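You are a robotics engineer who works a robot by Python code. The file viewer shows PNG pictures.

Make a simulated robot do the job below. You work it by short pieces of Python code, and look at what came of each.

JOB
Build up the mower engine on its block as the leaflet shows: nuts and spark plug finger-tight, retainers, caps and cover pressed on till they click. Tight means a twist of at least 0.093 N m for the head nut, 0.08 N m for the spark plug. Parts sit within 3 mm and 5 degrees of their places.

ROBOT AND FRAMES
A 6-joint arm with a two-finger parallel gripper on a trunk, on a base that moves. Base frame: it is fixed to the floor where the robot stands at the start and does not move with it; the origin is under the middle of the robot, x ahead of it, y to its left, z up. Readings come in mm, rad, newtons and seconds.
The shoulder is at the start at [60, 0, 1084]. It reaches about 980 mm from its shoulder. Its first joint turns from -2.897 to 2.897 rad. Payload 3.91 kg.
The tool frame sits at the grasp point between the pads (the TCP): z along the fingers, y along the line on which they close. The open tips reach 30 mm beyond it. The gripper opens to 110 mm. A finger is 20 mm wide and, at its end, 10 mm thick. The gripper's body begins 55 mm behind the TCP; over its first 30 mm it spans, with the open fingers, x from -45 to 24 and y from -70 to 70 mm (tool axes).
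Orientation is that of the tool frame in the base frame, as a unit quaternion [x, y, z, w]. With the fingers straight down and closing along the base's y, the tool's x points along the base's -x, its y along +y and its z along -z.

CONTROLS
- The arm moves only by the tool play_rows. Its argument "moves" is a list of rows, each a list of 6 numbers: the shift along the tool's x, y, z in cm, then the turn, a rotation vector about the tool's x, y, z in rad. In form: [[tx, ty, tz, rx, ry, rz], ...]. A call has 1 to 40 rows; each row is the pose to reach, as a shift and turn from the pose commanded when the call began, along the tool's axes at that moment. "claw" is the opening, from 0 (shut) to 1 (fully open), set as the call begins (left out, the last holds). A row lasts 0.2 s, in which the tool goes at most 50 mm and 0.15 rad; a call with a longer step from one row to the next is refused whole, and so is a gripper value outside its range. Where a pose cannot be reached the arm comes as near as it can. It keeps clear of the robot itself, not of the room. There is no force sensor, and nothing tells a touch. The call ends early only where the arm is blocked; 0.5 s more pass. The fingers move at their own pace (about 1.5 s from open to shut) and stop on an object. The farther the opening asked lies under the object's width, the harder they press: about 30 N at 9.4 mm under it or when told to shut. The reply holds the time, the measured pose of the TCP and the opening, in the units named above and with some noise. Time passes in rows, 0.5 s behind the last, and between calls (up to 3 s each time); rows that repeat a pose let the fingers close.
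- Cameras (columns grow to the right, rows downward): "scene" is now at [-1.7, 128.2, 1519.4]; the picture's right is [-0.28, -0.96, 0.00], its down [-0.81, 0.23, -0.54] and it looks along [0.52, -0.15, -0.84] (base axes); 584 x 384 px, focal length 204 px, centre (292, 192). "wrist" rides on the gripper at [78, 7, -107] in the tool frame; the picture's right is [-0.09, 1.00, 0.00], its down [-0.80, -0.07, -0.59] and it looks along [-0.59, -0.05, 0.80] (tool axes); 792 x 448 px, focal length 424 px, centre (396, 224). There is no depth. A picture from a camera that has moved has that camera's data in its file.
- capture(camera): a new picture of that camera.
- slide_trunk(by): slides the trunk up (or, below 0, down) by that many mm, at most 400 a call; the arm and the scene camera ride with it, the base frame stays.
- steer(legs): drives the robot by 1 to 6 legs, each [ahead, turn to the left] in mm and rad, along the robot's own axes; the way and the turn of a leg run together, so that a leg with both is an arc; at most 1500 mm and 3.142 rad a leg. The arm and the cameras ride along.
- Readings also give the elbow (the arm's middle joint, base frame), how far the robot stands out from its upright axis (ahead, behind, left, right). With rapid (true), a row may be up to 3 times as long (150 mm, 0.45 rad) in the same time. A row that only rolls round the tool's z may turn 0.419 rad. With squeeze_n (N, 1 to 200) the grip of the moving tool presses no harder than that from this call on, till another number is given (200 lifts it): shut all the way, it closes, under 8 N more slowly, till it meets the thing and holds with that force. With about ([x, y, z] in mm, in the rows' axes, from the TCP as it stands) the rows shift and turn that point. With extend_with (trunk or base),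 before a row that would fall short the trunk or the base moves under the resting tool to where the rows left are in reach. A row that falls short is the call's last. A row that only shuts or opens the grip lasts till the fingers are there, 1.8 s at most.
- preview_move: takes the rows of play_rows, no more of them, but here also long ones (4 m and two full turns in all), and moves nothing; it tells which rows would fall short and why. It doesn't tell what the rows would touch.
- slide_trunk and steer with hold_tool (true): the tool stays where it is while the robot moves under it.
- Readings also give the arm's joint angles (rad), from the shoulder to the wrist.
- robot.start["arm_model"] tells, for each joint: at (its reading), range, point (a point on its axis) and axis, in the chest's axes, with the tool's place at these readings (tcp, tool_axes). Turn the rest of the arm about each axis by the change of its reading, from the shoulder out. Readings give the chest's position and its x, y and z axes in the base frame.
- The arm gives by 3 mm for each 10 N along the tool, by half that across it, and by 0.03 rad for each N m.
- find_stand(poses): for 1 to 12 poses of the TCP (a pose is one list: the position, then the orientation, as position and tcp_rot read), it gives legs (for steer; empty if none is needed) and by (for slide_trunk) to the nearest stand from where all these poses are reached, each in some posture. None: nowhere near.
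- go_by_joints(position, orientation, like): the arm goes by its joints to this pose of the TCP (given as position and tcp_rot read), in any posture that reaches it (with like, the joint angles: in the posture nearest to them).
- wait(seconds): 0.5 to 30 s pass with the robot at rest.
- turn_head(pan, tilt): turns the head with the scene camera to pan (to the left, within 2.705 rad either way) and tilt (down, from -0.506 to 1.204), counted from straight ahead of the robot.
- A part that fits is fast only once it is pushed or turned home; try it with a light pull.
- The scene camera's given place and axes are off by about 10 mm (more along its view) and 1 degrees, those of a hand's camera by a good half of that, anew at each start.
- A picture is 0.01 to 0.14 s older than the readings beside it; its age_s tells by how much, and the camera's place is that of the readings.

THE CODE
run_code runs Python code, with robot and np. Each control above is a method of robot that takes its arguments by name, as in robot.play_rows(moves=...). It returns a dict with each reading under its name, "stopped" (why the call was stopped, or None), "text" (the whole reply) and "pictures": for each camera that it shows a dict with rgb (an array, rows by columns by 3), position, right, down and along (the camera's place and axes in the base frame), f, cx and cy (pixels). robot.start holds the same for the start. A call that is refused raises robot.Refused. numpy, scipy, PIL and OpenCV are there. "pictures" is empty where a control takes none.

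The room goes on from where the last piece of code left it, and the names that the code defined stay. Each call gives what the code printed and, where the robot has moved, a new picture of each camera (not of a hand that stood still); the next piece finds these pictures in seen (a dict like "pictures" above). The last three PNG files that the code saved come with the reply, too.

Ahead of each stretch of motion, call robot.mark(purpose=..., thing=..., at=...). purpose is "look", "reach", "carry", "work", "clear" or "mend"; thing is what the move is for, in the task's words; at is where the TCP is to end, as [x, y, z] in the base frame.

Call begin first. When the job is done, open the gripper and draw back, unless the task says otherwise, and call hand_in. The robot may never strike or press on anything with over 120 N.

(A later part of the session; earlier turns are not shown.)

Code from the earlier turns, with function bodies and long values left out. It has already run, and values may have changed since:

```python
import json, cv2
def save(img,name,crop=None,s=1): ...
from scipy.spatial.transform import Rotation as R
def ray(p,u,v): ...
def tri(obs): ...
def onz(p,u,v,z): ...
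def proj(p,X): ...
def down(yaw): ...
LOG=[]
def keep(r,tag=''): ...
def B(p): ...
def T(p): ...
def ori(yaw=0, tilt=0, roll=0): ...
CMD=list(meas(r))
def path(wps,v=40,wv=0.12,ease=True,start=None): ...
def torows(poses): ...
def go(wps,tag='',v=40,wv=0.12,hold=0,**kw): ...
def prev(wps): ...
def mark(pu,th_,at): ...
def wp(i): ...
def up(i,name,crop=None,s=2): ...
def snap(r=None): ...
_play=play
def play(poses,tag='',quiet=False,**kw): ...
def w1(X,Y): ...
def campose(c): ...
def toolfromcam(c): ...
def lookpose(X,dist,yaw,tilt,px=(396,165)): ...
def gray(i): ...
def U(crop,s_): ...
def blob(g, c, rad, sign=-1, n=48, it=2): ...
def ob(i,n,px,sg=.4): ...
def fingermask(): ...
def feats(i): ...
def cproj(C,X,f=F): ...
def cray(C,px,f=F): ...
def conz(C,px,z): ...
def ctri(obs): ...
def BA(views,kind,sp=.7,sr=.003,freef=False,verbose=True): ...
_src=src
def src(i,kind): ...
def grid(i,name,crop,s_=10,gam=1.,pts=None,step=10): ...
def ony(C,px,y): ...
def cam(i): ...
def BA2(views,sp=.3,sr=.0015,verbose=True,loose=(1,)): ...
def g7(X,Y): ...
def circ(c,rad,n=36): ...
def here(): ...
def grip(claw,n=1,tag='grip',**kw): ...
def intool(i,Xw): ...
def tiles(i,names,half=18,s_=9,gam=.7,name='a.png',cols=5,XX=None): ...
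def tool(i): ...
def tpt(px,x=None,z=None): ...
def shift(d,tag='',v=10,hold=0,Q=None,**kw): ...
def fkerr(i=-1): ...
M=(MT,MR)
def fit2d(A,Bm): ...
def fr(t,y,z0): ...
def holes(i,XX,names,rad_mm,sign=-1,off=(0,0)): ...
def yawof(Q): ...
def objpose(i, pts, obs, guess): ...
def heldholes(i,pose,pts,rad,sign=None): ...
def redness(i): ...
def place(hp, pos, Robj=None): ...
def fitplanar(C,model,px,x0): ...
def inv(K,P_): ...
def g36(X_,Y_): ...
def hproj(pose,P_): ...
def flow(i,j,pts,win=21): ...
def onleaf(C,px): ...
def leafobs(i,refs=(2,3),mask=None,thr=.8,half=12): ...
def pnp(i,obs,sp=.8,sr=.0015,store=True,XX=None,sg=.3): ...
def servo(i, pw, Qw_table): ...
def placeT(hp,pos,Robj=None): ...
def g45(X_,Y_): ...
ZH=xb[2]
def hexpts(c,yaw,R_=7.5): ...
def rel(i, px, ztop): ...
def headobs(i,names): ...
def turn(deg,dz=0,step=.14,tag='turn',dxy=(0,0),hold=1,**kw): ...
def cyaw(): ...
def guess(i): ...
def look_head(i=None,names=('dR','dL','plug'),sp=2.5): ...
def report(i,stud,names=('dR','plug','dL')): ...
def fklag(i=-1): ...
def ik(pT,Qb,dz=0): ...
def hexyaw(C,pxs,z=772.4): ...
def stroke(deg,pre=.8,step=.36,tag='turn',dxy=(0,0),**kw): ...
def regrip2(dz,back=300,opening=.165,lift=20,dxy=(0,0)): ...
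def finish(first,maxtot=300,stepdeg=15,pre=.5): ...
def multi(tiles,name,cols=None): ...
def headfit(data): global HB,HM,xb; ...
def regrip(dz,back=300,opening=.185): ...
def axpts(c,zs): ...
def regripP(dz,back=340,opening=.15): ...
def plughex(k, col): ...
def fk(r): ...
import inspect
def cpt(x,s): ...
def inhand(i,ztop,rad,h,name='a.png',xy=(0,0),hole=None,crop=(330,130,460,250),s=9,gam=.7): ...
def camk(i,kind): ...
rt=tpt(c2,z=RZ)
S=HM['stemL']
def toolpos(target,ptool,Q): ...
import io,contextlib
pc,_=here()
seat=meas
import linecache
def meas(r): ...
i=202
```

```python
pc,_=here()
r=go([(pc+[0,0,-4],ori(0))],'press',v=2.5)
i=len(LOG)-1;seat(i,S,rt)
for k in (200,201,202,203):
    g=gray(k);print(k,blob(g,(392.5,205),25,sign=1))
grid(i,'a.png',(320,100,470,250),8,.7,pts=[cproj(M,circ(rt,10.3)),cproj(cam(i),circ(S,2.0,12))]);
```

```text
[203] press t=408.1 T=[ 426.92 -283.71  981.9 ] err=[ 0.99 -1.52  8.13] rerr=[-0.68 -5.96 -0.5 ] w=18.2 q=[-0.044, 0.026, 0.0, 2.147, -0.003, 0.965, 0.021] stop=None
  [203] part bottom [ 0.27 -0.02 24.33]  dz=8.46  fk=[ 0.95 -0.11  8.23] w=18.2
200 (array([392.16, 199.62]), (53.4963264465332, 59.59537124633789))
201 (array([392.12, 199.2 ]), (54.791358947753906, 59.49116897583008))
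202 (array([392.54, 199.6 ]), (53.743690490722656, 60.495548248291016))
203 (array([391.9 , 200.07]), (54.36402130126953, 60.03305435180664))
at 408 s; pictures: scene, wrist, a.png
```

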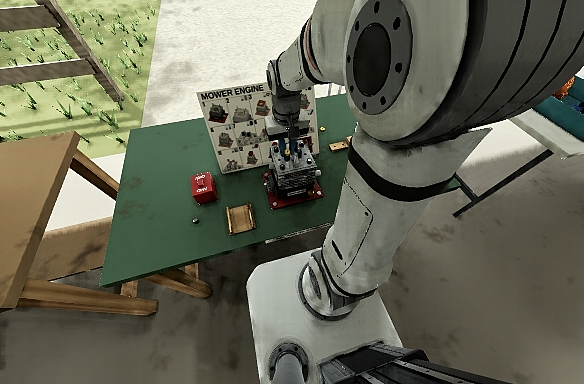

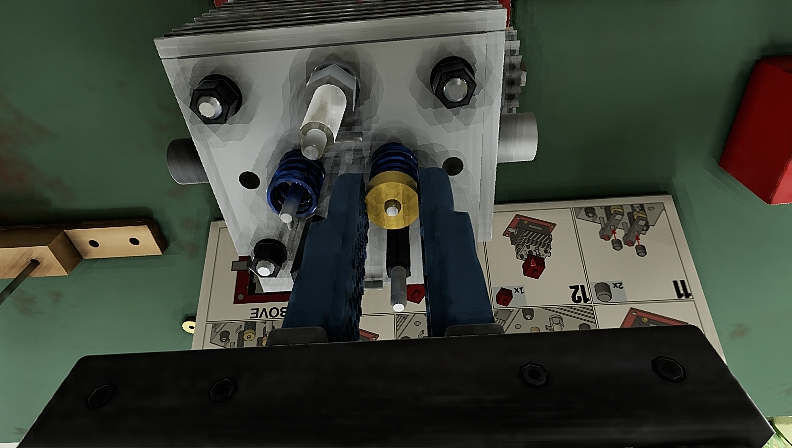

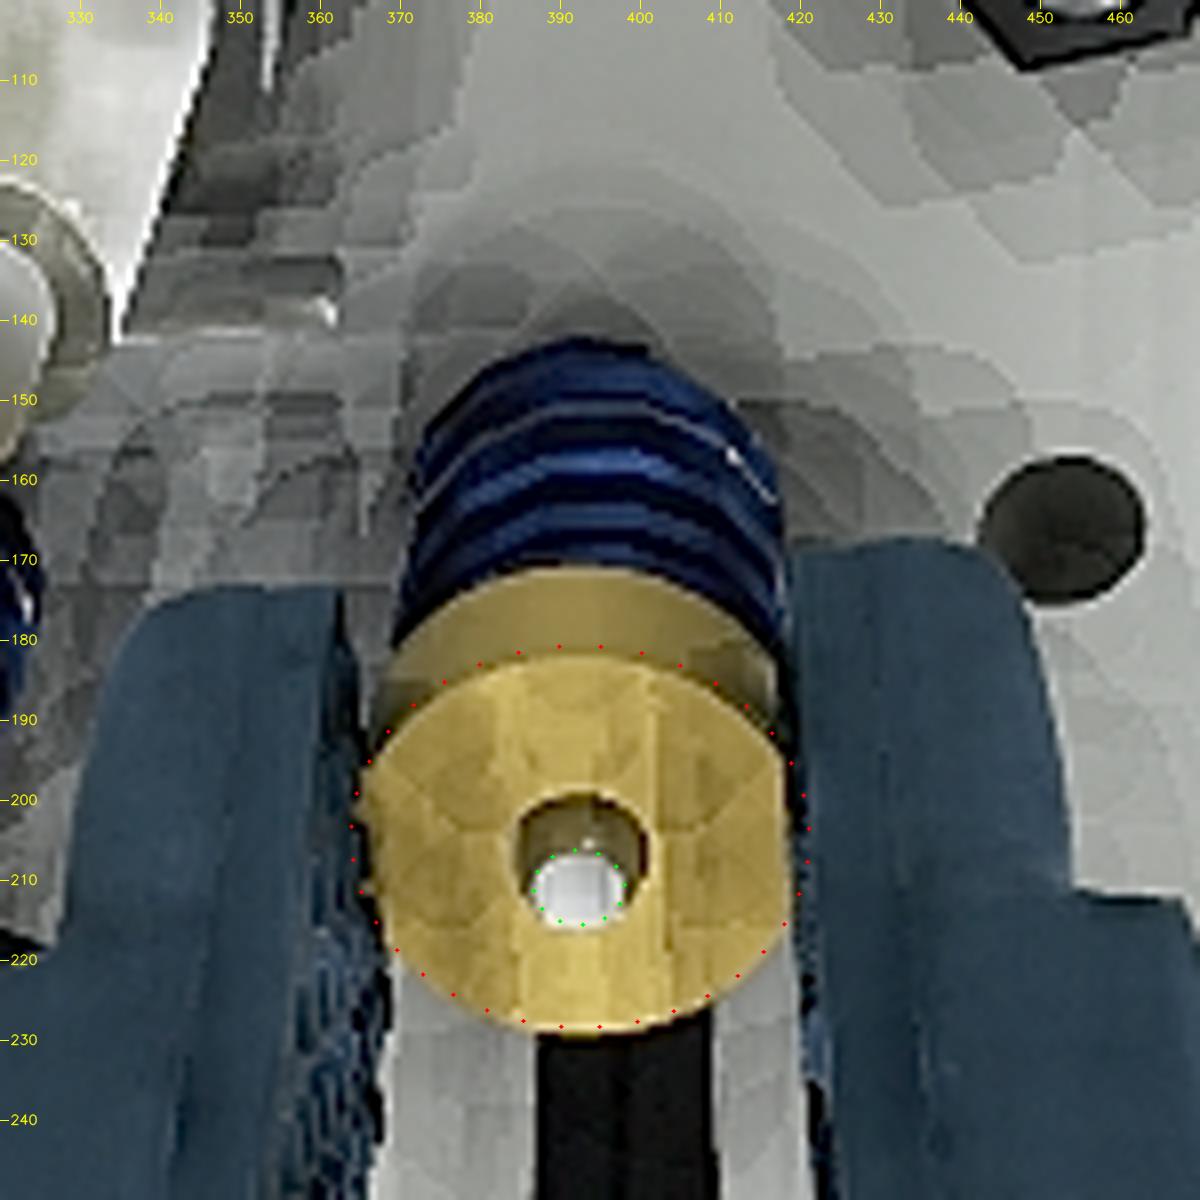

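```python
pc,_=here()
r=go([(pc+[0,0,8.3+2.3],ori(0))],'pull',v=4)
i=len(LOG)-1;seat(i,S,rt)
grid(i,'a.png',(320,100,470,250),8,.7,pts=[cproj(M,circ(rt,10.3)),cproj(cam(i),circ(S,2.0,12))]);
```

```text
[204] pull t=409.4 T=[ 427.25 -283.17  982.9 ] err=[ 1.32 -0.99 -1.47] rerr=[-0.23 -1.99 -2.49] w=18.3 q=[-0.044, 0.023, 0.0, 2.142, -0.003, 0.977, 0.023] stop=None
  [204] part bottom [ 0.54  0.02 26.45]  dz=-0.01  fk=[ 0.37 -0.13 -0.12] w=18.3
at 409 s; pictures: scene, wrist, a.png
```

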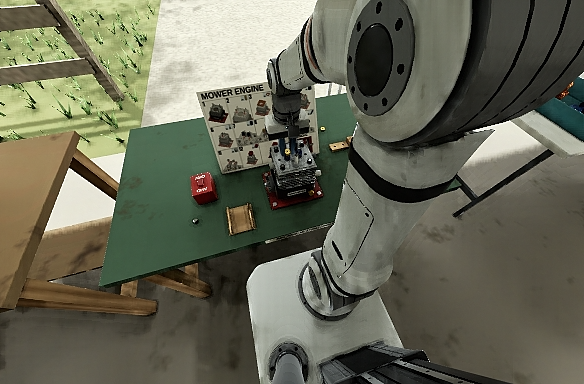

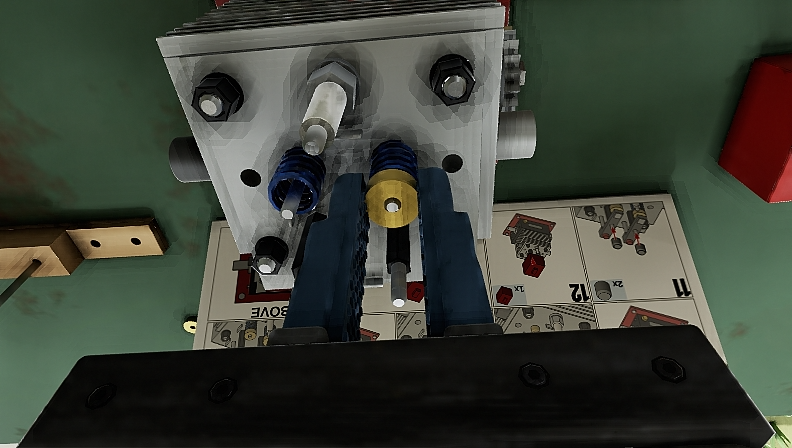

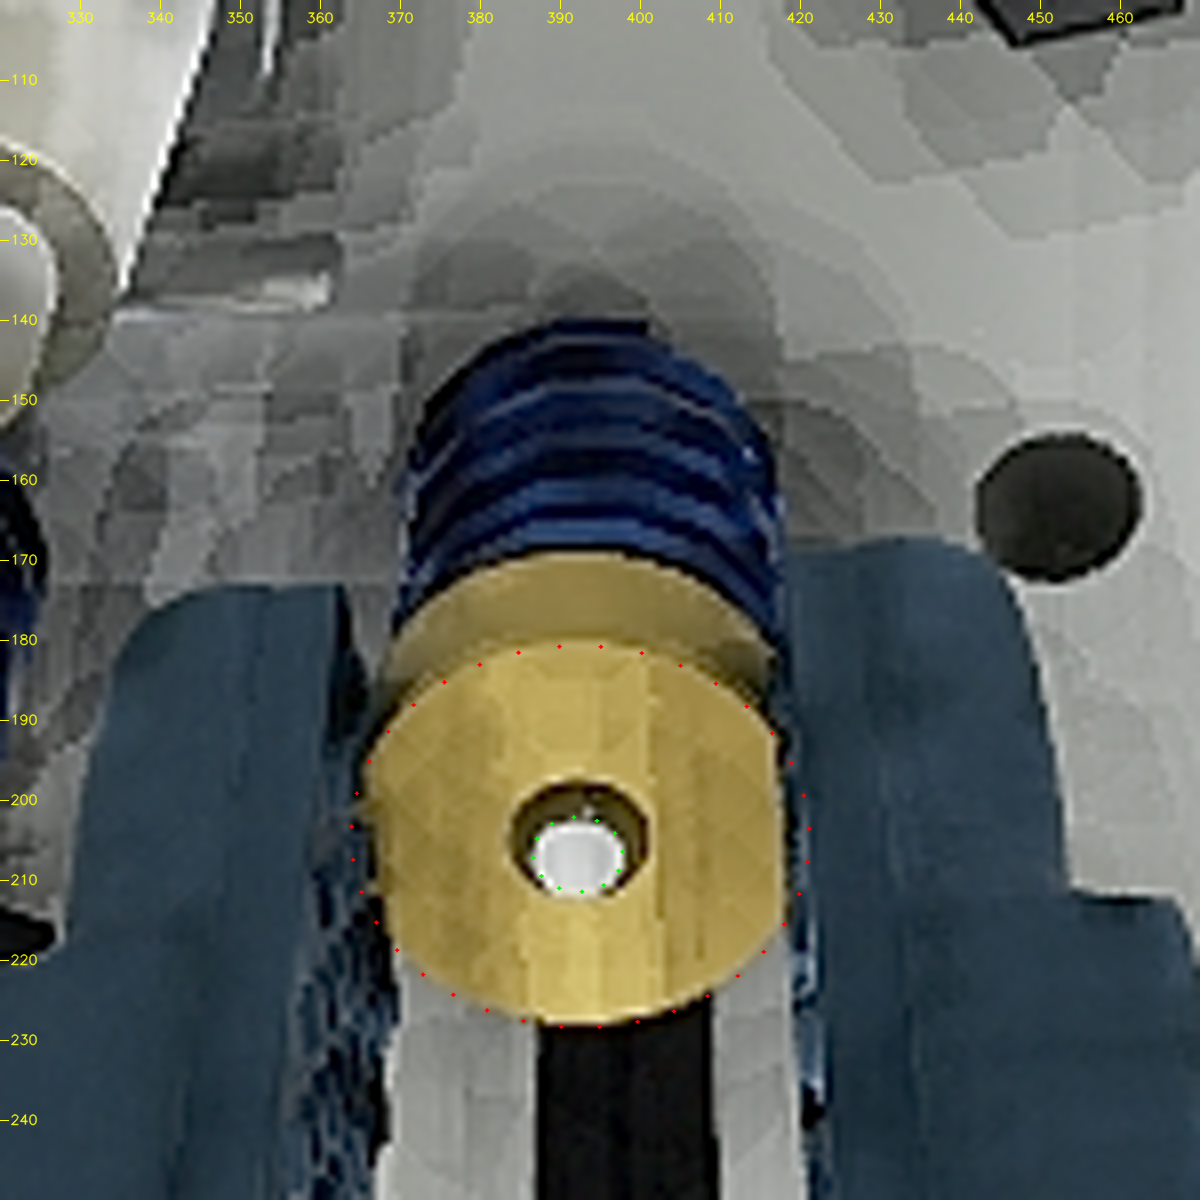

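```python
pc,_=here()
r=go([(pc+[0,0,2.0],ori(0))],'pull',v=3)
i=len(LOG)-1;seat(i,S,rt)
grid(i,'a.png',(320,100,470,250),8,.7,pts=[cproj(M,circ(rt,10.3)),cproj(cam(i),circ(S,2.0,12))]);
```

```text
[205] pull t=409.9 T=[ 427.58 -282.63  985.3 ] err=[ 1.65 -0.45 -1.07] rerr=[-2.21 -1.76 -2.49] w=17.8 q=[-0.044, 0.017, 0.0, 2.14, -0.003, 0.981, 0.024] stop=None
  [205] part bottom [ 0.36  0.17 28.3 ]  dz=-0.17  fk=[ 0.2  -0.13  0.61] w=17.8
at 410 s; pictures: scene, wrist, a.png
```

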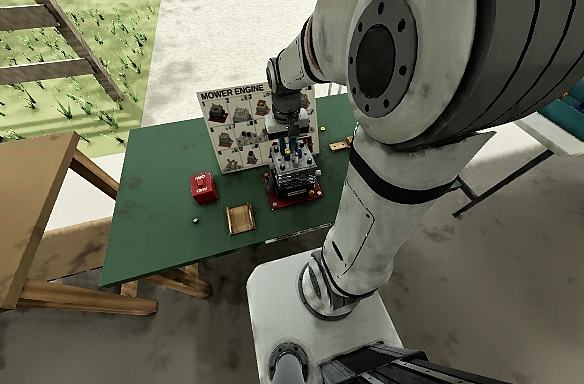

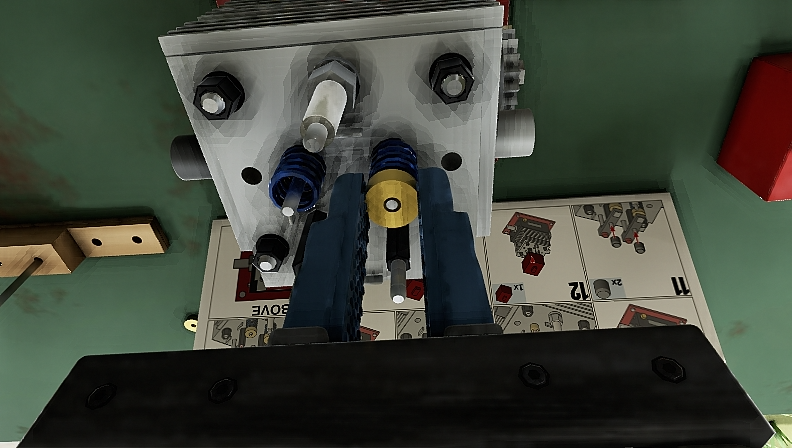

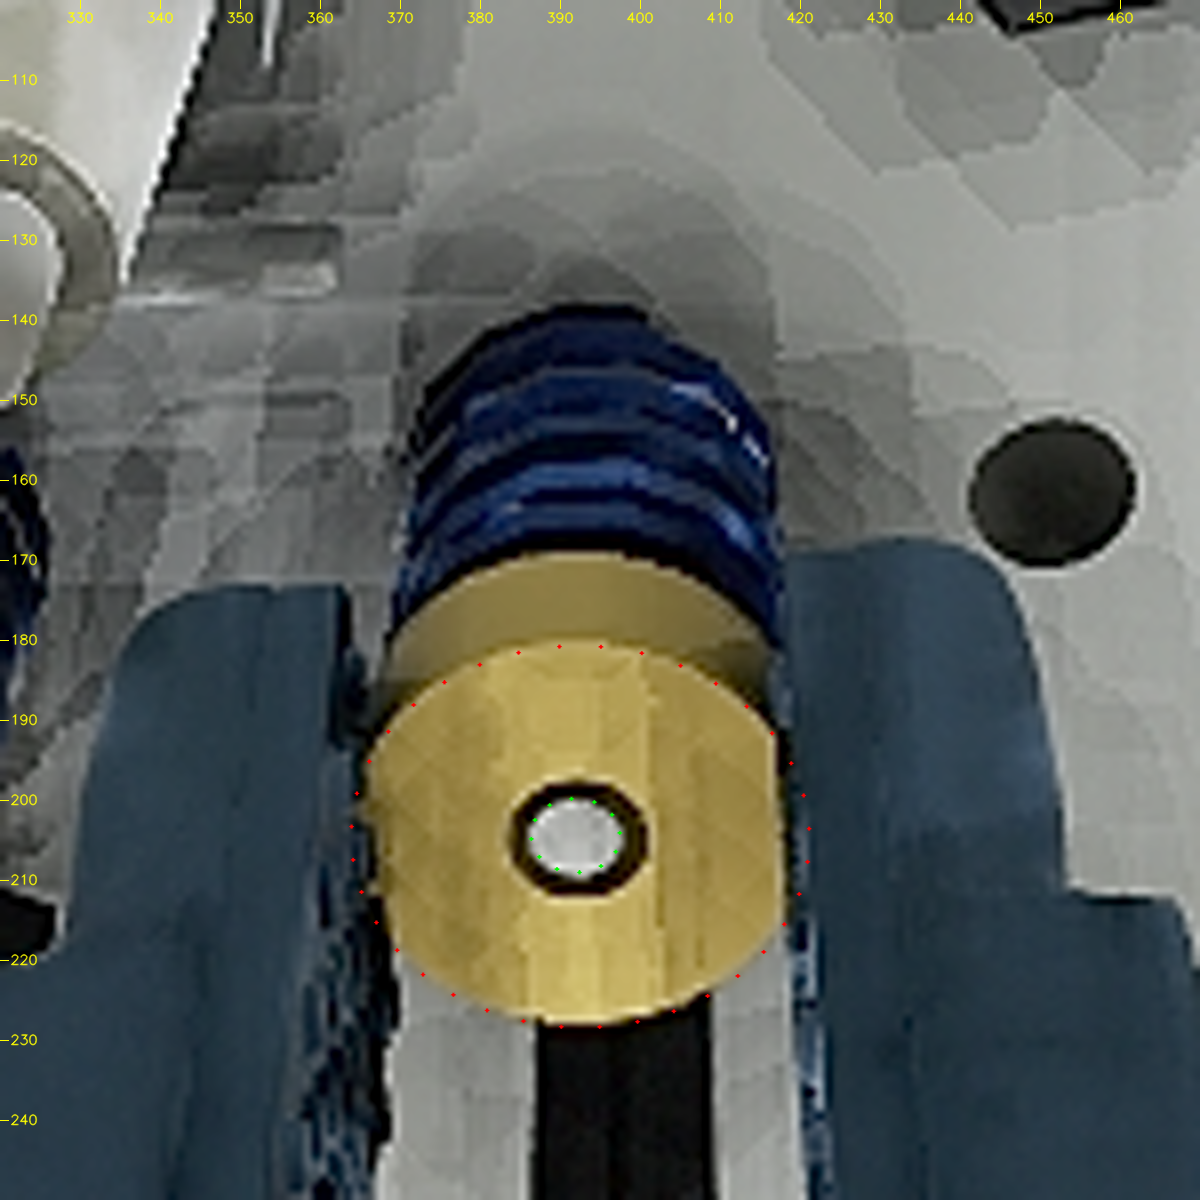

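```python
pc,_=here();print(pc)
mark('mend','retainer',[pc[0],pc[1],982.3])
r=go([(pc+[0,0,10],ori(0))],'lift clear',v=8)
i=len(LOG)-1;seat(i,S,rt)
r=go([([pc[0],pc[1],985],ori(0))],'down',v=6)
i=len(LOG)-1;seat(i,S,rt)
r=go([([pc[0],pc[1],970.3],ori(0))],'press',v=3,hold=1)
i=len(LOG)-1;seat(i,S,rt)
multi([grid(k,None,(350,150,440,240),7,.7,pts=[cproj(M,circ(rt,10.3)),cproj(cam(k),circ(S,2.0,12))]) for k in (i-2,i-1,i)],'a.png',3)
```

```text
[ 425.93 -282.18  986.37]
[206] lift clear t=410.7 T=[ 426.35 -284.4   994.9 ] err=[ 0.42 -2.21 -1.47] rerr=[-1.99  0.23 -2.49] w=17.8 q=[-0.044, 0.007, 0.0, 2.122, -0.003, 1.014, 0.024] stop=None
  [206] part bottom [-0.41  0.5  38.77]  dz=0.31  fk=[-0.11 -0.15  0.44] w=17.8
[207] down t=411.5 T=[ 428.17 -282.76  984.8 ] err=[ 2.24 -0.58 -0.2 ] rerr=[-4.2  -1.53 -2.49] w=17.8 q=[-0.044, 0.019, 0.0, 2.142, -0.003, 0.979, 0.024] stop=None
  [207] part bottom [ 0.45  0.23 27.58]  dz=0.48  fk=[-0.11 -0.14  0.61] w=17.8
[208] press t=413.1 T=[ 427.98 -283.13  981.4 ] err=[ 2.05 -0.95 11.1 ] rerr=[ 1.08 -8.17 -0.5 ] w=17.8 q=[-0.042, 0.026, 0.0, 2.147, -0.002, 0.962, 0.021] stop=None
  [208] part bottom [ 1.04  0.04 24.2 ]  dz=11.80  fk=[ 1.57 -0.68 11.75] w=17.8
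at 413 s; pictures: scene, wrist, a.png
```

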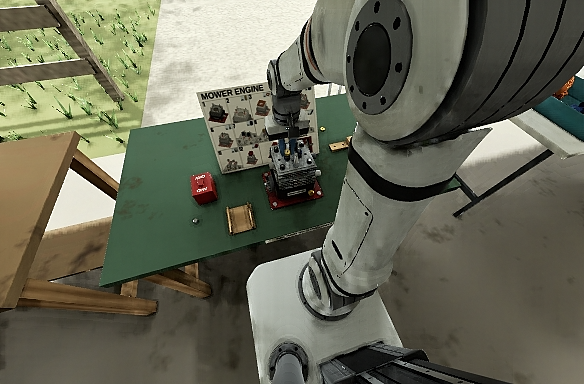

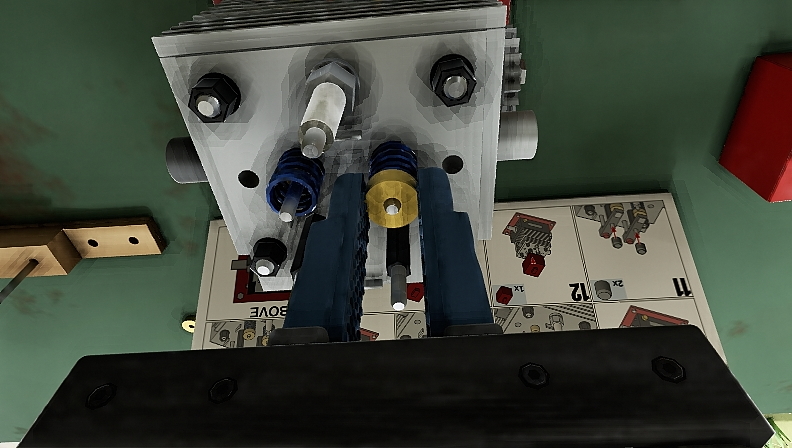

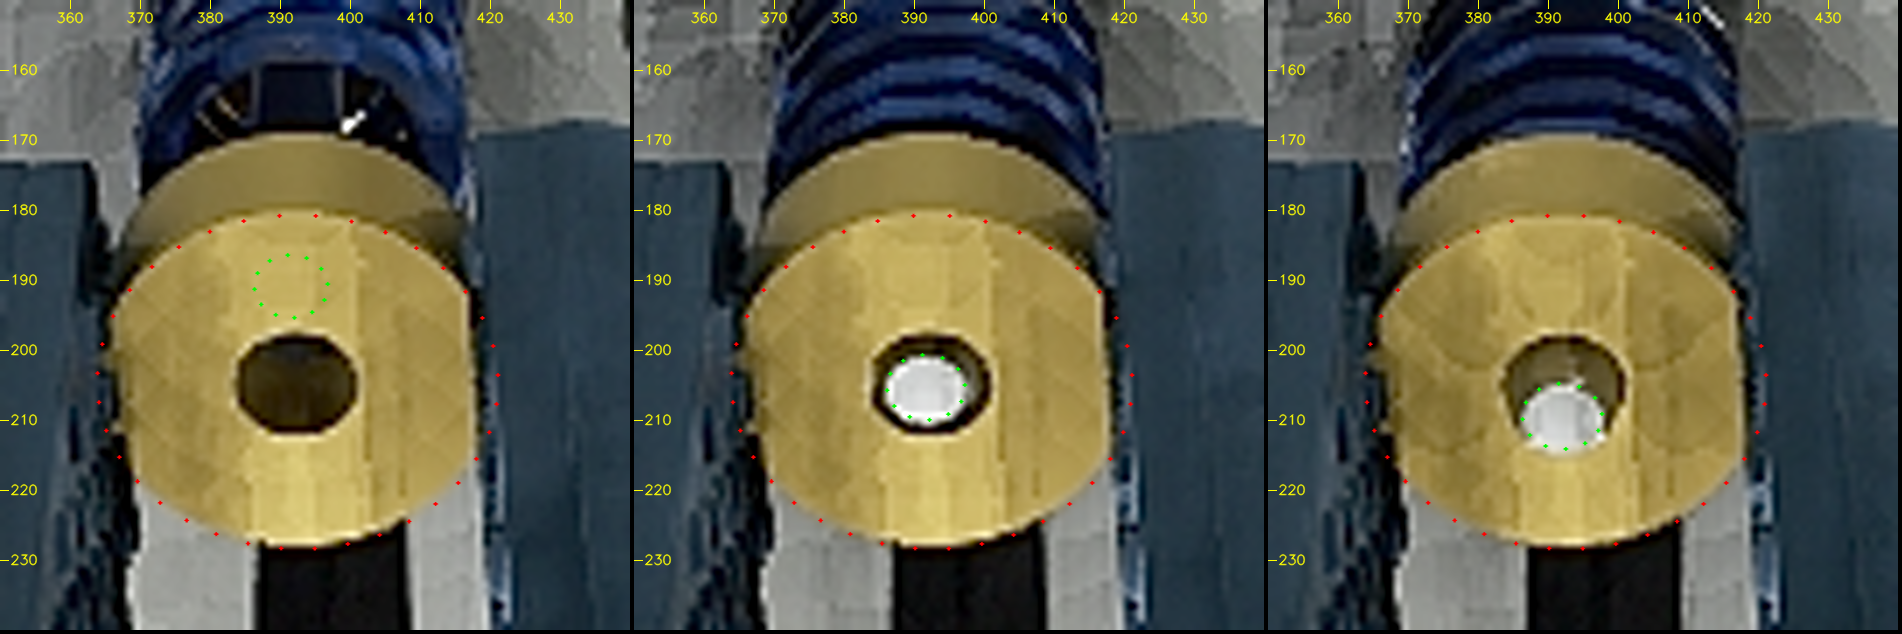

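```python
pc,_=here()
mark('work','retainer',[pc[0],pc[1],983])
r=go([([pc[0],pc[1],981.8],ori(0))],'ease',v=4)
i=len(LOG)-1;seat(i,S,rt)
r=go([([pc[0],pc[1],983.2],ori(0))],'pull',v=2)
i=len(LOG)-1;seat(i,S,rt)
multi([grid(k,None,(350,150,440,240),7,.7,pts=[cproj(M,circ(rt,10.3)),cproj(cam(k),circ(S,2.0,12))]) for k in (i-2,i-1,i)],'a.png',3)
```

```text
[209] ease t=414.3 T=[ 428.1  -283.06  981.4 ] err=[ 2.17 -0.87 -0.4 ] rerr=[ 1.31 -6.19 -2.49] w=17.8 q=[-0.042, 0.023, 0.0, 2.147, -0.002, 0.967, 0.021] stop=None
  [209] part bottom [ 0.99  0.05 24.25]  dz=0.35  fk=[ 0.52 -0.7   0.71] w=17.8
[210] pull t=414.7 T=[ 426.4  -284.61  983.6 ] err=[ 0.48 -2.43  0.4 ] rerr=[-4.2  -1.53 -2.49] w=17.8 q=[-0.044, 0.023, 0.0, 2.143, -0.003, 0.974, 0.024] stop=None
  [210] part bottom [ 0.45  0.18 25.57]  dz=0.27  fk=[ 0.6  -0.12  0.67] w=17.8
at 415 s; pictures: scene, wrist, a.png
```

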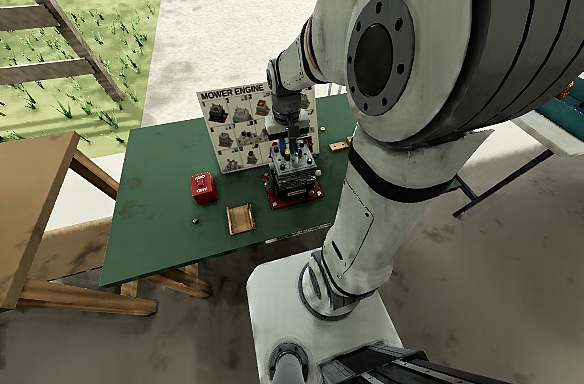

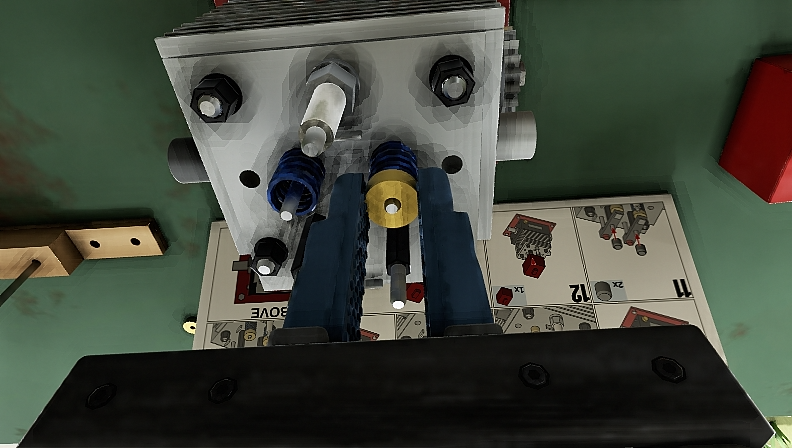

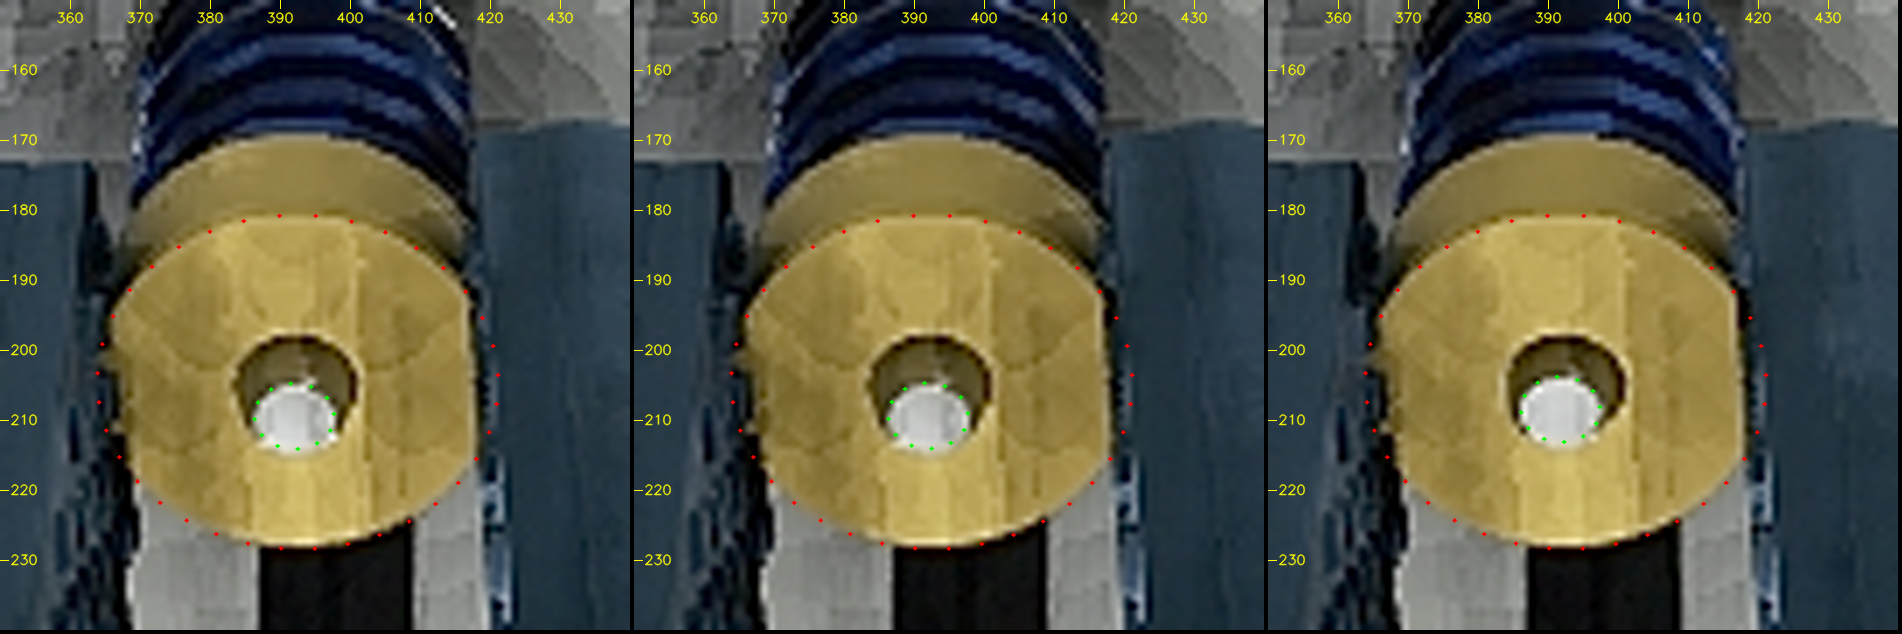

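```python
def track(i,j,mask,n=200):
    a=gray(i).astype(np.uint8);b=gray(j).astype(np.uint8)
    cs=cv2.goodFeaturesToTrack(a,n,.03,8,mask=mask,blockSize=5)
    q,st,_=cv2.calcOpticalFlowPyrLK(a,b,cs,None,winSize=(15,15),maxLevel=2)
    c2,st2,_=cv2.calcOpticalFlowPyrLK(b,a,q,None,winSize=(15,15),maxLevel=2)
    ok=(st.ravel()>0)&(np.linalg.norm(c2-cs,axis=2).ravel()<.15)
    return cs.reshape(-1,2)[ok]+.5,q.reshape(-1,2)[ok]+.5
def full(i,ref=207):
    mk=np.zeros((448,792),np.uint8);mk[205:315,520:670]=255
    a,b=track(ref,i,mk);Y=onleaf(cam(ref),a)
    obs=[(y,p_,.5) for y,p_ in zip(Y,b)]
    with contextlib.redirect_stdout(io.StringIO()):
        ho=headobs(i,('dL','dR'))
        ho=[(x,y,.08) for x,y,_ in ho]
        p,Q=pnp(i,obs+ho,sp=20,sr=.02,store=False)
    return p,Q,np.median(b-a,0),len(a)
p0,Q0,_,_=full(207)
for i in range(201,211):
    p,Q,d,n=full(i);print(i,LOG[i][0],'tip',p+Q.apply(rt+[0,0,8])-[S[0],S[1],ZH],'rot',(Q*Q0.inv()).as_rotvec()*1000,'shift',d,n,'cmdz',T(LOG[i][1]['cmd'][0])[2]-ZH-30.9)
# retainer in hand
mk=np.zeros((448,792),np.uint8)
for i in range(200,211):
    g=gray(i);col=g[:,388:397].mean(1);row=g[183:186,:].mean(0)
    def edge(v,lo,hi,sg):
        d=sg*np.gradient(v)[lo:hi];k=np.argmax(d);w=np.maximum(d[max(k-2,0):k+3],0);return lo+.5+(np.arange(max(k-2,0),k+3)[:len(w)]*w).sum()/w.sum()
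    print(i,round(edge(col,165,175,1),2),round(edge(col,177,186,1),2),round(edge(col,194,201,-1),2),round(edge(col,224,233,-1),2),'fingers',round(edge(g[178:196,:].mean(0),328,336,-1),2),round(edge(g[190:206,:].mean(0),448,458,1),2),LOG[i][1]['width'],LOG[i][1]['time_s'])
```

```text
201 ret2 on stem tip [ 0.5   0.25 26.12] rot [0.79 1.18 0.14] shift [0.41 1.27] 50 cmdz 25.363172191871946
202 press tip [ 0.11 -0.07 25.03] rot [ 0.84 -1.83  1.46] shift [0.78 1.86] 58 cmdz 19.863172191871946
203 press tip [ 0.24 -0.02 24.38] rot [ 0.2  -3.84  2.59] shift [0.89 1.91] 56 cmdz 15.863172191871946
204 pull tip [ 0.52  0.   26.46] rot [ 0.78  0.31 -0.13] shift [0.57 0.7 ] 57 cmdz 26.46317219187197
205 pull tip [ 0.38  0.18 28.28] rot [-0.42 -1.78  0.43] shift [-0.31 -0.76] 60 cmdz 28.46317219187197
206 lift clear tip [-0.49  0.49 38.8 ] rot [-0.07  1.13  0.38] shift [-5.2  -6.77] 56 cmdz 38.46317219187197
207 down tip [ 0.46  0.22 27.58] rot [0. 0. 0.] shift [0. 0.] 64 cmdz 27.096813067843506
208 press tip [ 0.95  0.   24.32] rot [ 2.22 -8.    1.19] shift [ 0.71 -0.14] 53 cmdz 12.39681306784346
209 ease tip [ 0.93  0.02 24.33] rot [ 2.22 -3.41  0.9 ] shift [0.81 0.93] 52 cmdz 23.89681306784346
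210 pull tip [ 0.46  0.16 25.58] rot [ 0.55 -0.17 -0.31] shift [0.85 1.24] 55 cmdz 25.29681306784355
200 169.99 181.44 198.95 228.45 fingers 333.49 453.23 18.7 405.1
201 170.02 181.37 198.84 228.39 fingers 329.78 453.3 18.7 406.5
202 169.93 181.49 198.97 228.5 fingers 330.49 453.32 18.7 407.5
203 170.68 182.06 199.64 229.17 fingers 329.11 452.98 18.2 408.1
204 169.05 180.11 197.9 228.01 fingers 334.27 452.24 18.3 409.4
205 168.95 180.14 197.93 228.01 fingers 331.91 452.23 17.8 409.9
206 168.96 180.19 197.95 228.03 fingers 333.52 452.14 17.8 410.7
207 168.95 180.14 197.92 228.02 fingers 331.56 452.23 17.8 411.5
208 168.9 180.88 198.08 228.03 fingers 334.25 452.22 17.8 413.1
209 168.9 180.89 198.07 228.05 fingers 334.2 452.19 17.8 414.3
210 169.06 180.85 198.07 228.04 fingers 334.62 452.24 17.8 414.7
at 415 s; pictures: none, as the robot has not moved
```

```python
def leafpatch(i,v0,v1,z0,z1,s=8):
    # rectified patch of the leaflet (upright)
    a=onleaf(cam(2),np.array([[400,100.],[400,300.],[600,100.]]));n=np.cross(a[1]-a[0],a[2]-a[0]);n/=np.linalg.norm(n)
    k=1/np.sqrt(1-n[2]**2)
    vv,zz=np.meshgrid(np.arange(v0,v1,-1/s),np.arange(z0,z1,-1/s/k))
    uu=a[0,0]-(n[1]*(vv-a[0,1])+n[2]*(zz-a[0,2]))/n[0]
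    q=cproj(cam(i),np.stack([uu,vv,zz],-1).reshape(-1,3)).reshape(*vv.shape,2).astype(np.float32)-.5
    return cv2.remap(wp(i)['rgb'],q[...,0],q[...,1],cv2.INTER_CUBIC)
P10=onleaf(cam(2),np.array([[330,125.]]))[0];print(P10)
L=[]
for i in range(len(LOG)):
    try: C=cam(i);w=wp(i)
    except Exception: continue
    d=C[1].inv().apply(P10-C[0]);px=cproj(C,P10)
    if d[2]>0 and 20<px[0]<770 and 20<px[1]<320: L.append((round(d[2]),i,np.round(px).tolist()))
L.sort();print(L[:25])
ts=[]
for d,i,px in L[:12]:
    t=leafpatch(i,P10[1]+30,P10[1]-30,P10[2]+25,P10[2]-20);t=(255*(t/255.)**.7).astype(np.uint8);cv2.putText(t,str(i),(10,30),0,.8,(255,0,255),2);ts.append(t)
multi(ts,'a.png',4)
```

```text
[ 615.38 -411.94  860.47]
[(221, 148, [699.0, 131.0]), (222, 147, [697.0, 132.0]), (238, 32, [654.0, 310.0]), (242, 33, [650.0, 304.0]), (257, 149, [656.0, 100.0]), (264, 99, [705.0, 242.0]), (264, 100, [704.0, 241.0]), (269, 31, [625.0, 264.0]), (280, 30, [616.0, 251.0]), (283, 124, [758.0, 287.0]), (284, 123, [756.0, 289.0]), (289, 12, [192.0, 317.0]), (290, 2, [330.0, 125.0]), (295, 174, [700.0, 295.0]), (297, 16, [196.0, 305.0]), (299, 34, [601.0, 229.0]), (301, 98, [610.0, 311.0]), (301, 101, [668.0, 202.0]), (304, 6, [124.0, 225.0]), (320, 125, [717.0, 245.0]), (343, 42, [278.0, 306.0]), (356, 41, [283.0, 284.0]), (367, 186, [307.0, 314.0]), (370, 193, [265.0, 315.0]), (377, 189, [310.0, 302.0])]
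at 415 s; pictures: a.png
```

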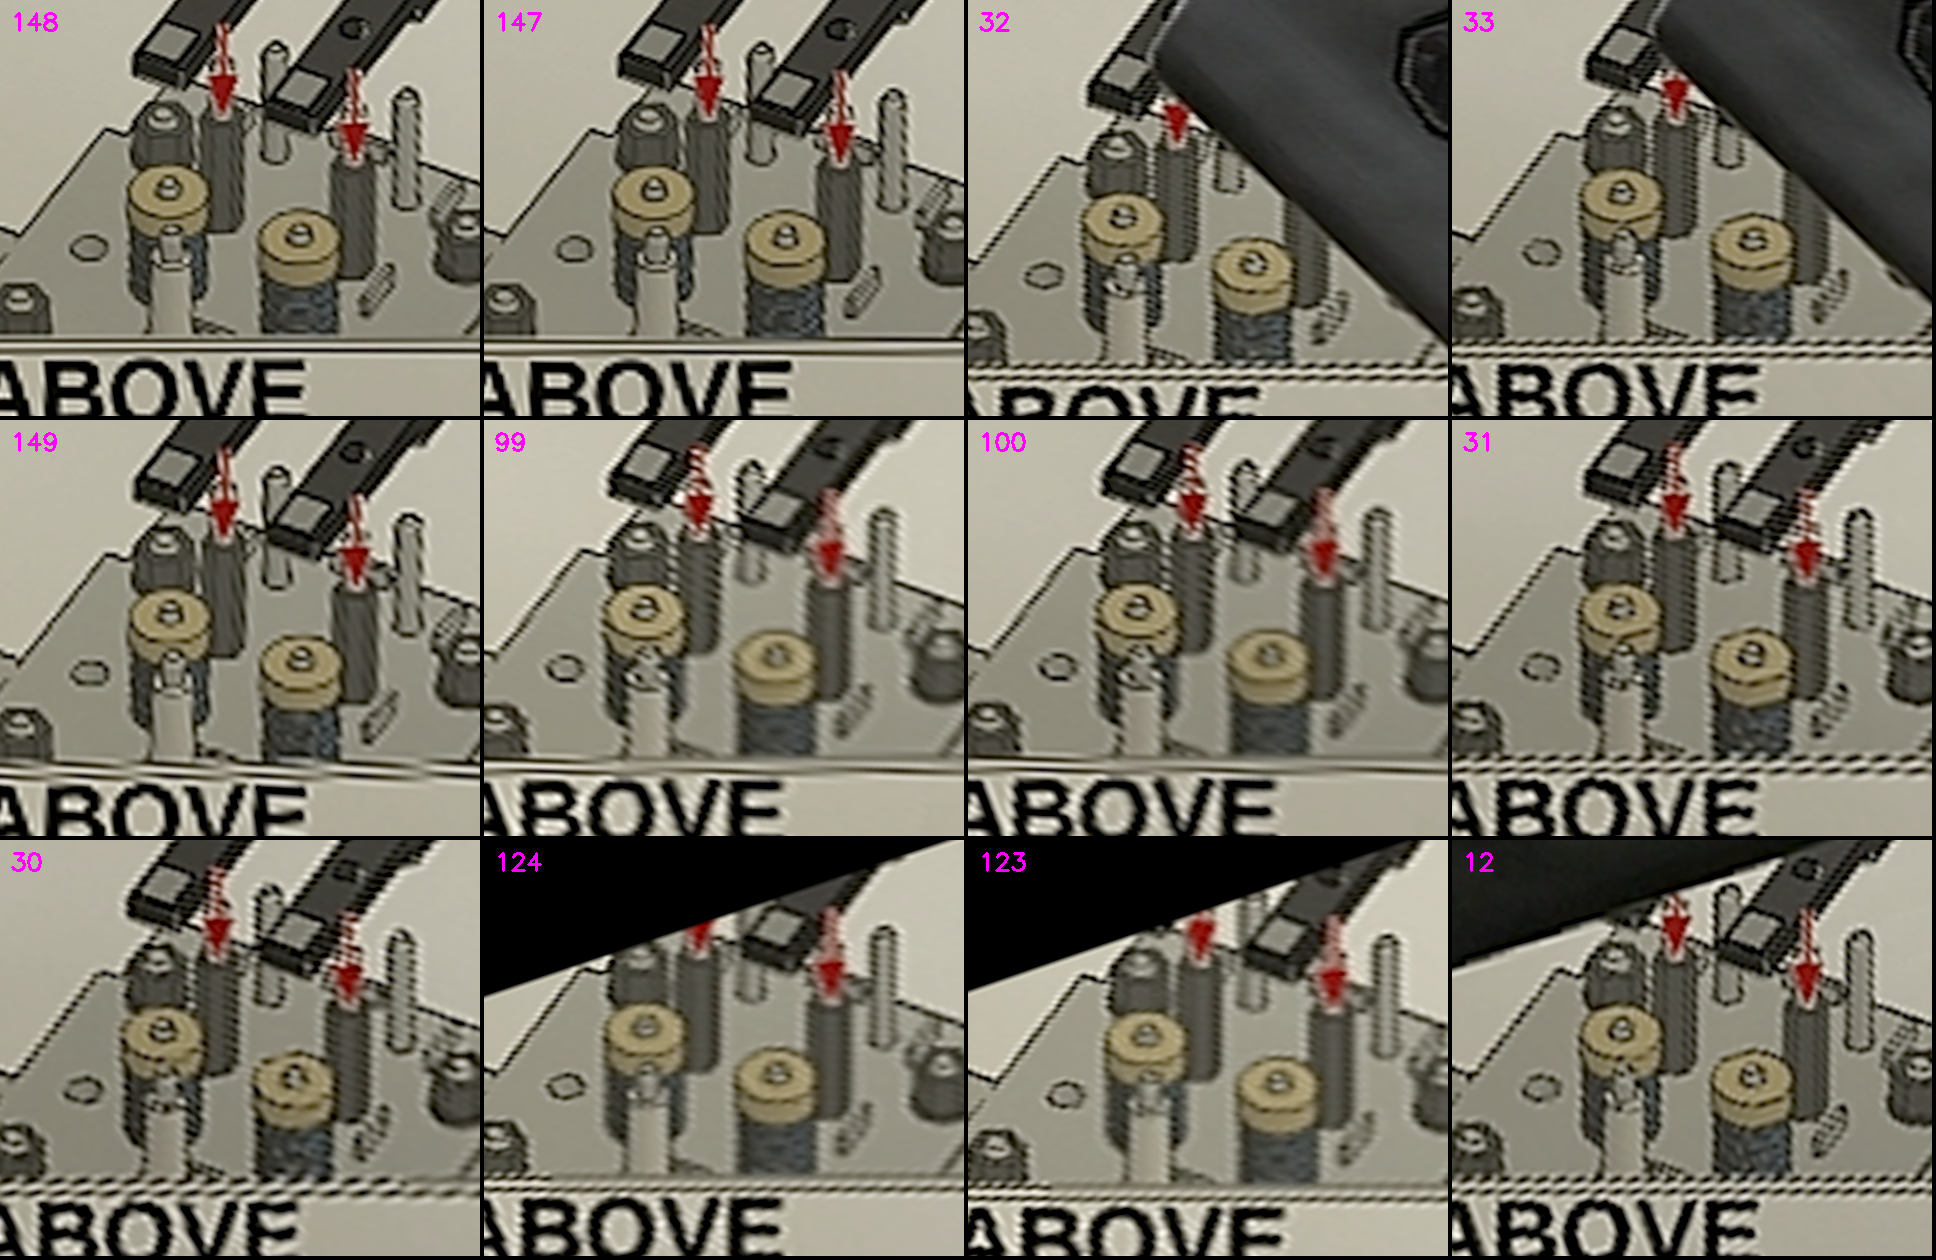

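```python
pc,_=here();xy=pc[:2]+[-.2,-.1]
mark('mend','retainer',[xy[0],xy[1],982.3])
r=go([([pc[0],pc[1],996],ori(0))],'lift clear',v=8,quiet=True)
r=go([([*xy,990],ori(0)),([*xy,984.5],ori(0))],'down',v=5,quiet=True)
i=len(LOG)-1;seat(i,S,rt)
r=go([([*xy,974],ori(0))],'press',v=1.5,hold=2)
i=len(LOG)-1;seat(i,S,rt)
r=go([([*xy,981],ori(0))],'ease',v=1.2)
i=len(LOG)-1;seat(i,S,rt)
multi([grid(k,None,(350,150,440,240),7,.7,pts=[cproj(M,circ(rt,10.3)),cproj(cam(k),circ(S,2.0,12))]) for k in (i-2,i-1,i)],'a.png',3)
```

```text
[212] part bottom [ 0.64  0.28 27.18]  dz=0.59  fk=[ 0.51 -0.03  0.31] w=17.8
[213] press t=418.8 T=[ 427.39 -283.92  981.8 ] err=[ 1.66 -1.63  7.8 ] rerr=[ 1.53 -4.2  -0.5 ] w=17.8 q=[-0.04, 0.026, 0.0, 2.147, 0.002, 0.965, 0.017] stop=None
  [213] part bottom [ 1.01 -0.02 24.23]  dz=8.13  fk=[ 1.17 -0.67  7.83] w=17.8
[214] ease t=420.5 T=[ 427.41 -283.82  981.8 ] err=[ 1.68 -1.54  0.8 ] rerr=[ 1.53 -4.2  -0.5 ] w=17.8 q=[-0.042, 0.024, 0.0, 2.147, -0.002, 0.969, 0.021] stop=None
  [214] part bottom [ 0.99  0.06 24.24]  dz=1.14  fk=[ 0.33 -0.61  1.15] w=17.8
at 421 s; pictures: scene, wrist, a.png
```

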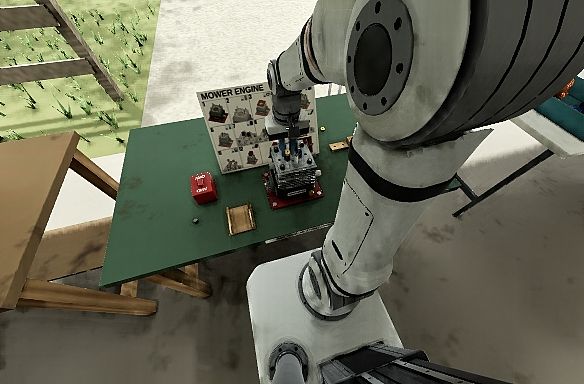

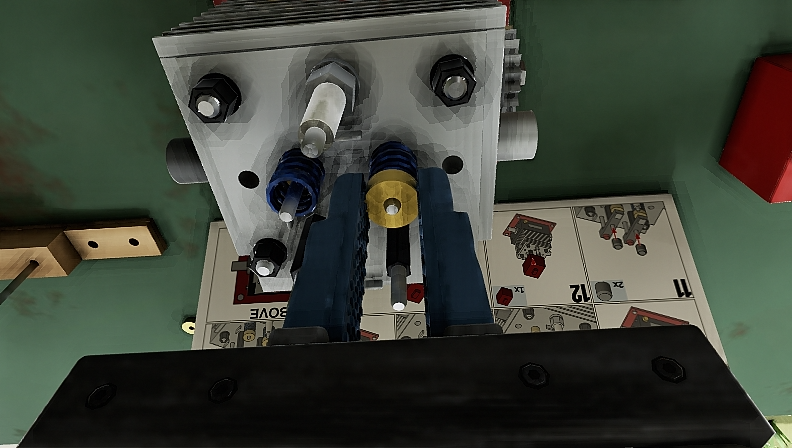

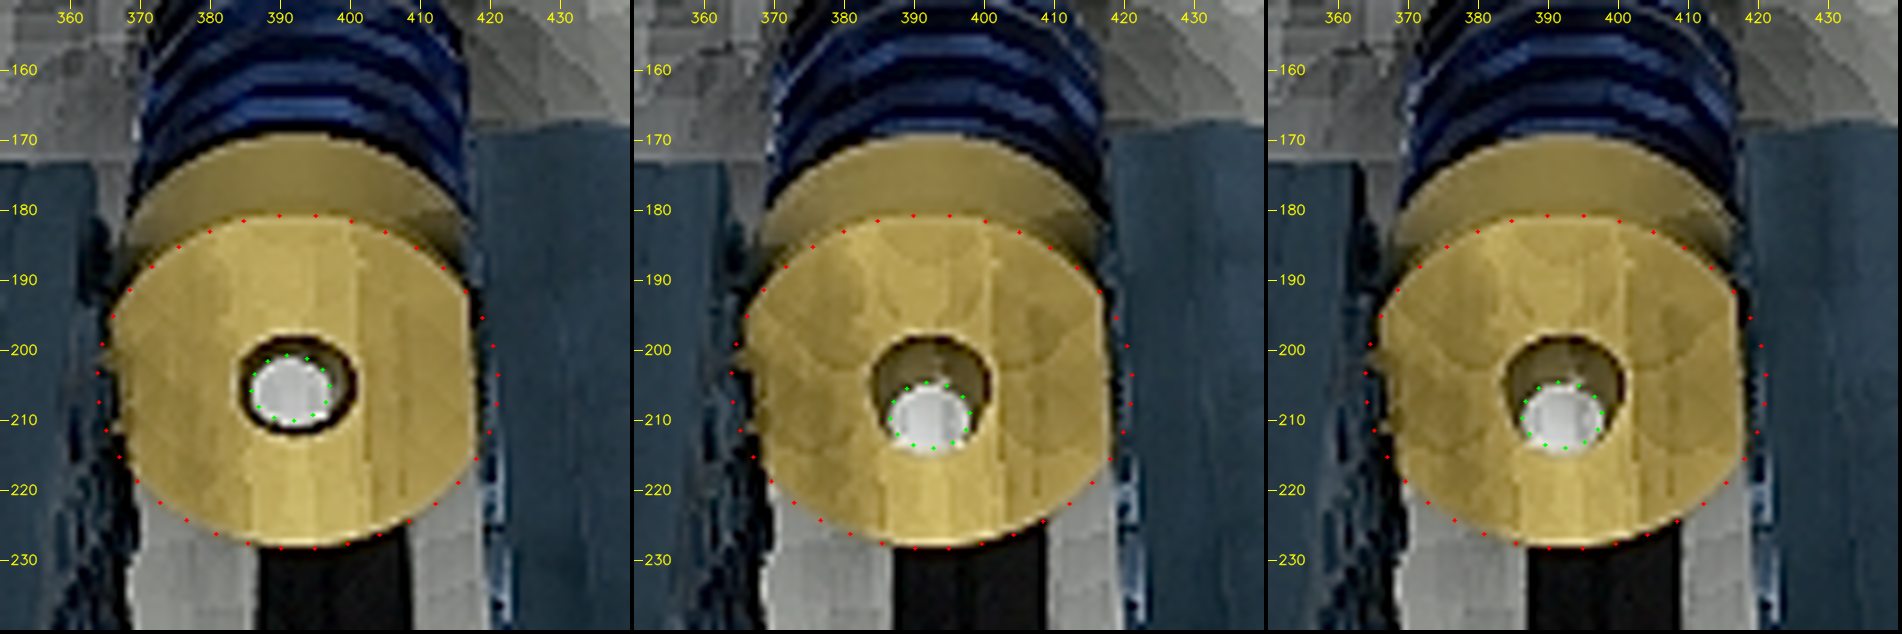

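```python
mark('work','retainer',[*xy,984.5])
r=grip(0,n=3,squeeze_n=2)
i=len(LOG)-1;seat(i,S,rt)
r=go([([*xy,984.5],ori(0))],'light pull',v=.8)
i=len(LOG)-1;seat(i,S,rt)
multi([grid(k,None,(350,150,440,240),7,.7,pts=[cproj(M,circ(rt,10.3)),cproj(cam(k),circ(S,2.0,12))]) for k in (i-2,i-1,i)],'a.png',3)
```

```text
[215] grip t=421.2 T=[ 427.39 -283.92  981.9 ] err=[ 1.66 -1.63  0.9 ] rerr=[ 3.75 -2.44 -0.5 ] w=18.7 q=[-0.04, 0.024, 0.0, 2.147, 0.002, 0.969, 0.017] stop=None
  [215] part bottom [ 1.03 -0.01 24.21]  dz=1.11  fk=[ 0.33 -0.68  1.2 ] w=18.7
[216] light pull t=422.5 T=[ 426.39 -282.46  982.4 ] err=[ 0.66 -0.17 -2.1 ] rerr=[ 2.21  1.76 -0.5 ] w=18.7 q=[-0.04, 0.023, 0.0, 2.143, 0.002, 0.976, 0.017] stop=None
  [216] part bottom [ 0.17 -0.01 25.2 ]  dz=-1.40  fk=[ 0.41 -0.68 -0.71] w=18.7
at 423 s; pictures: scene, wrist, a.png
```

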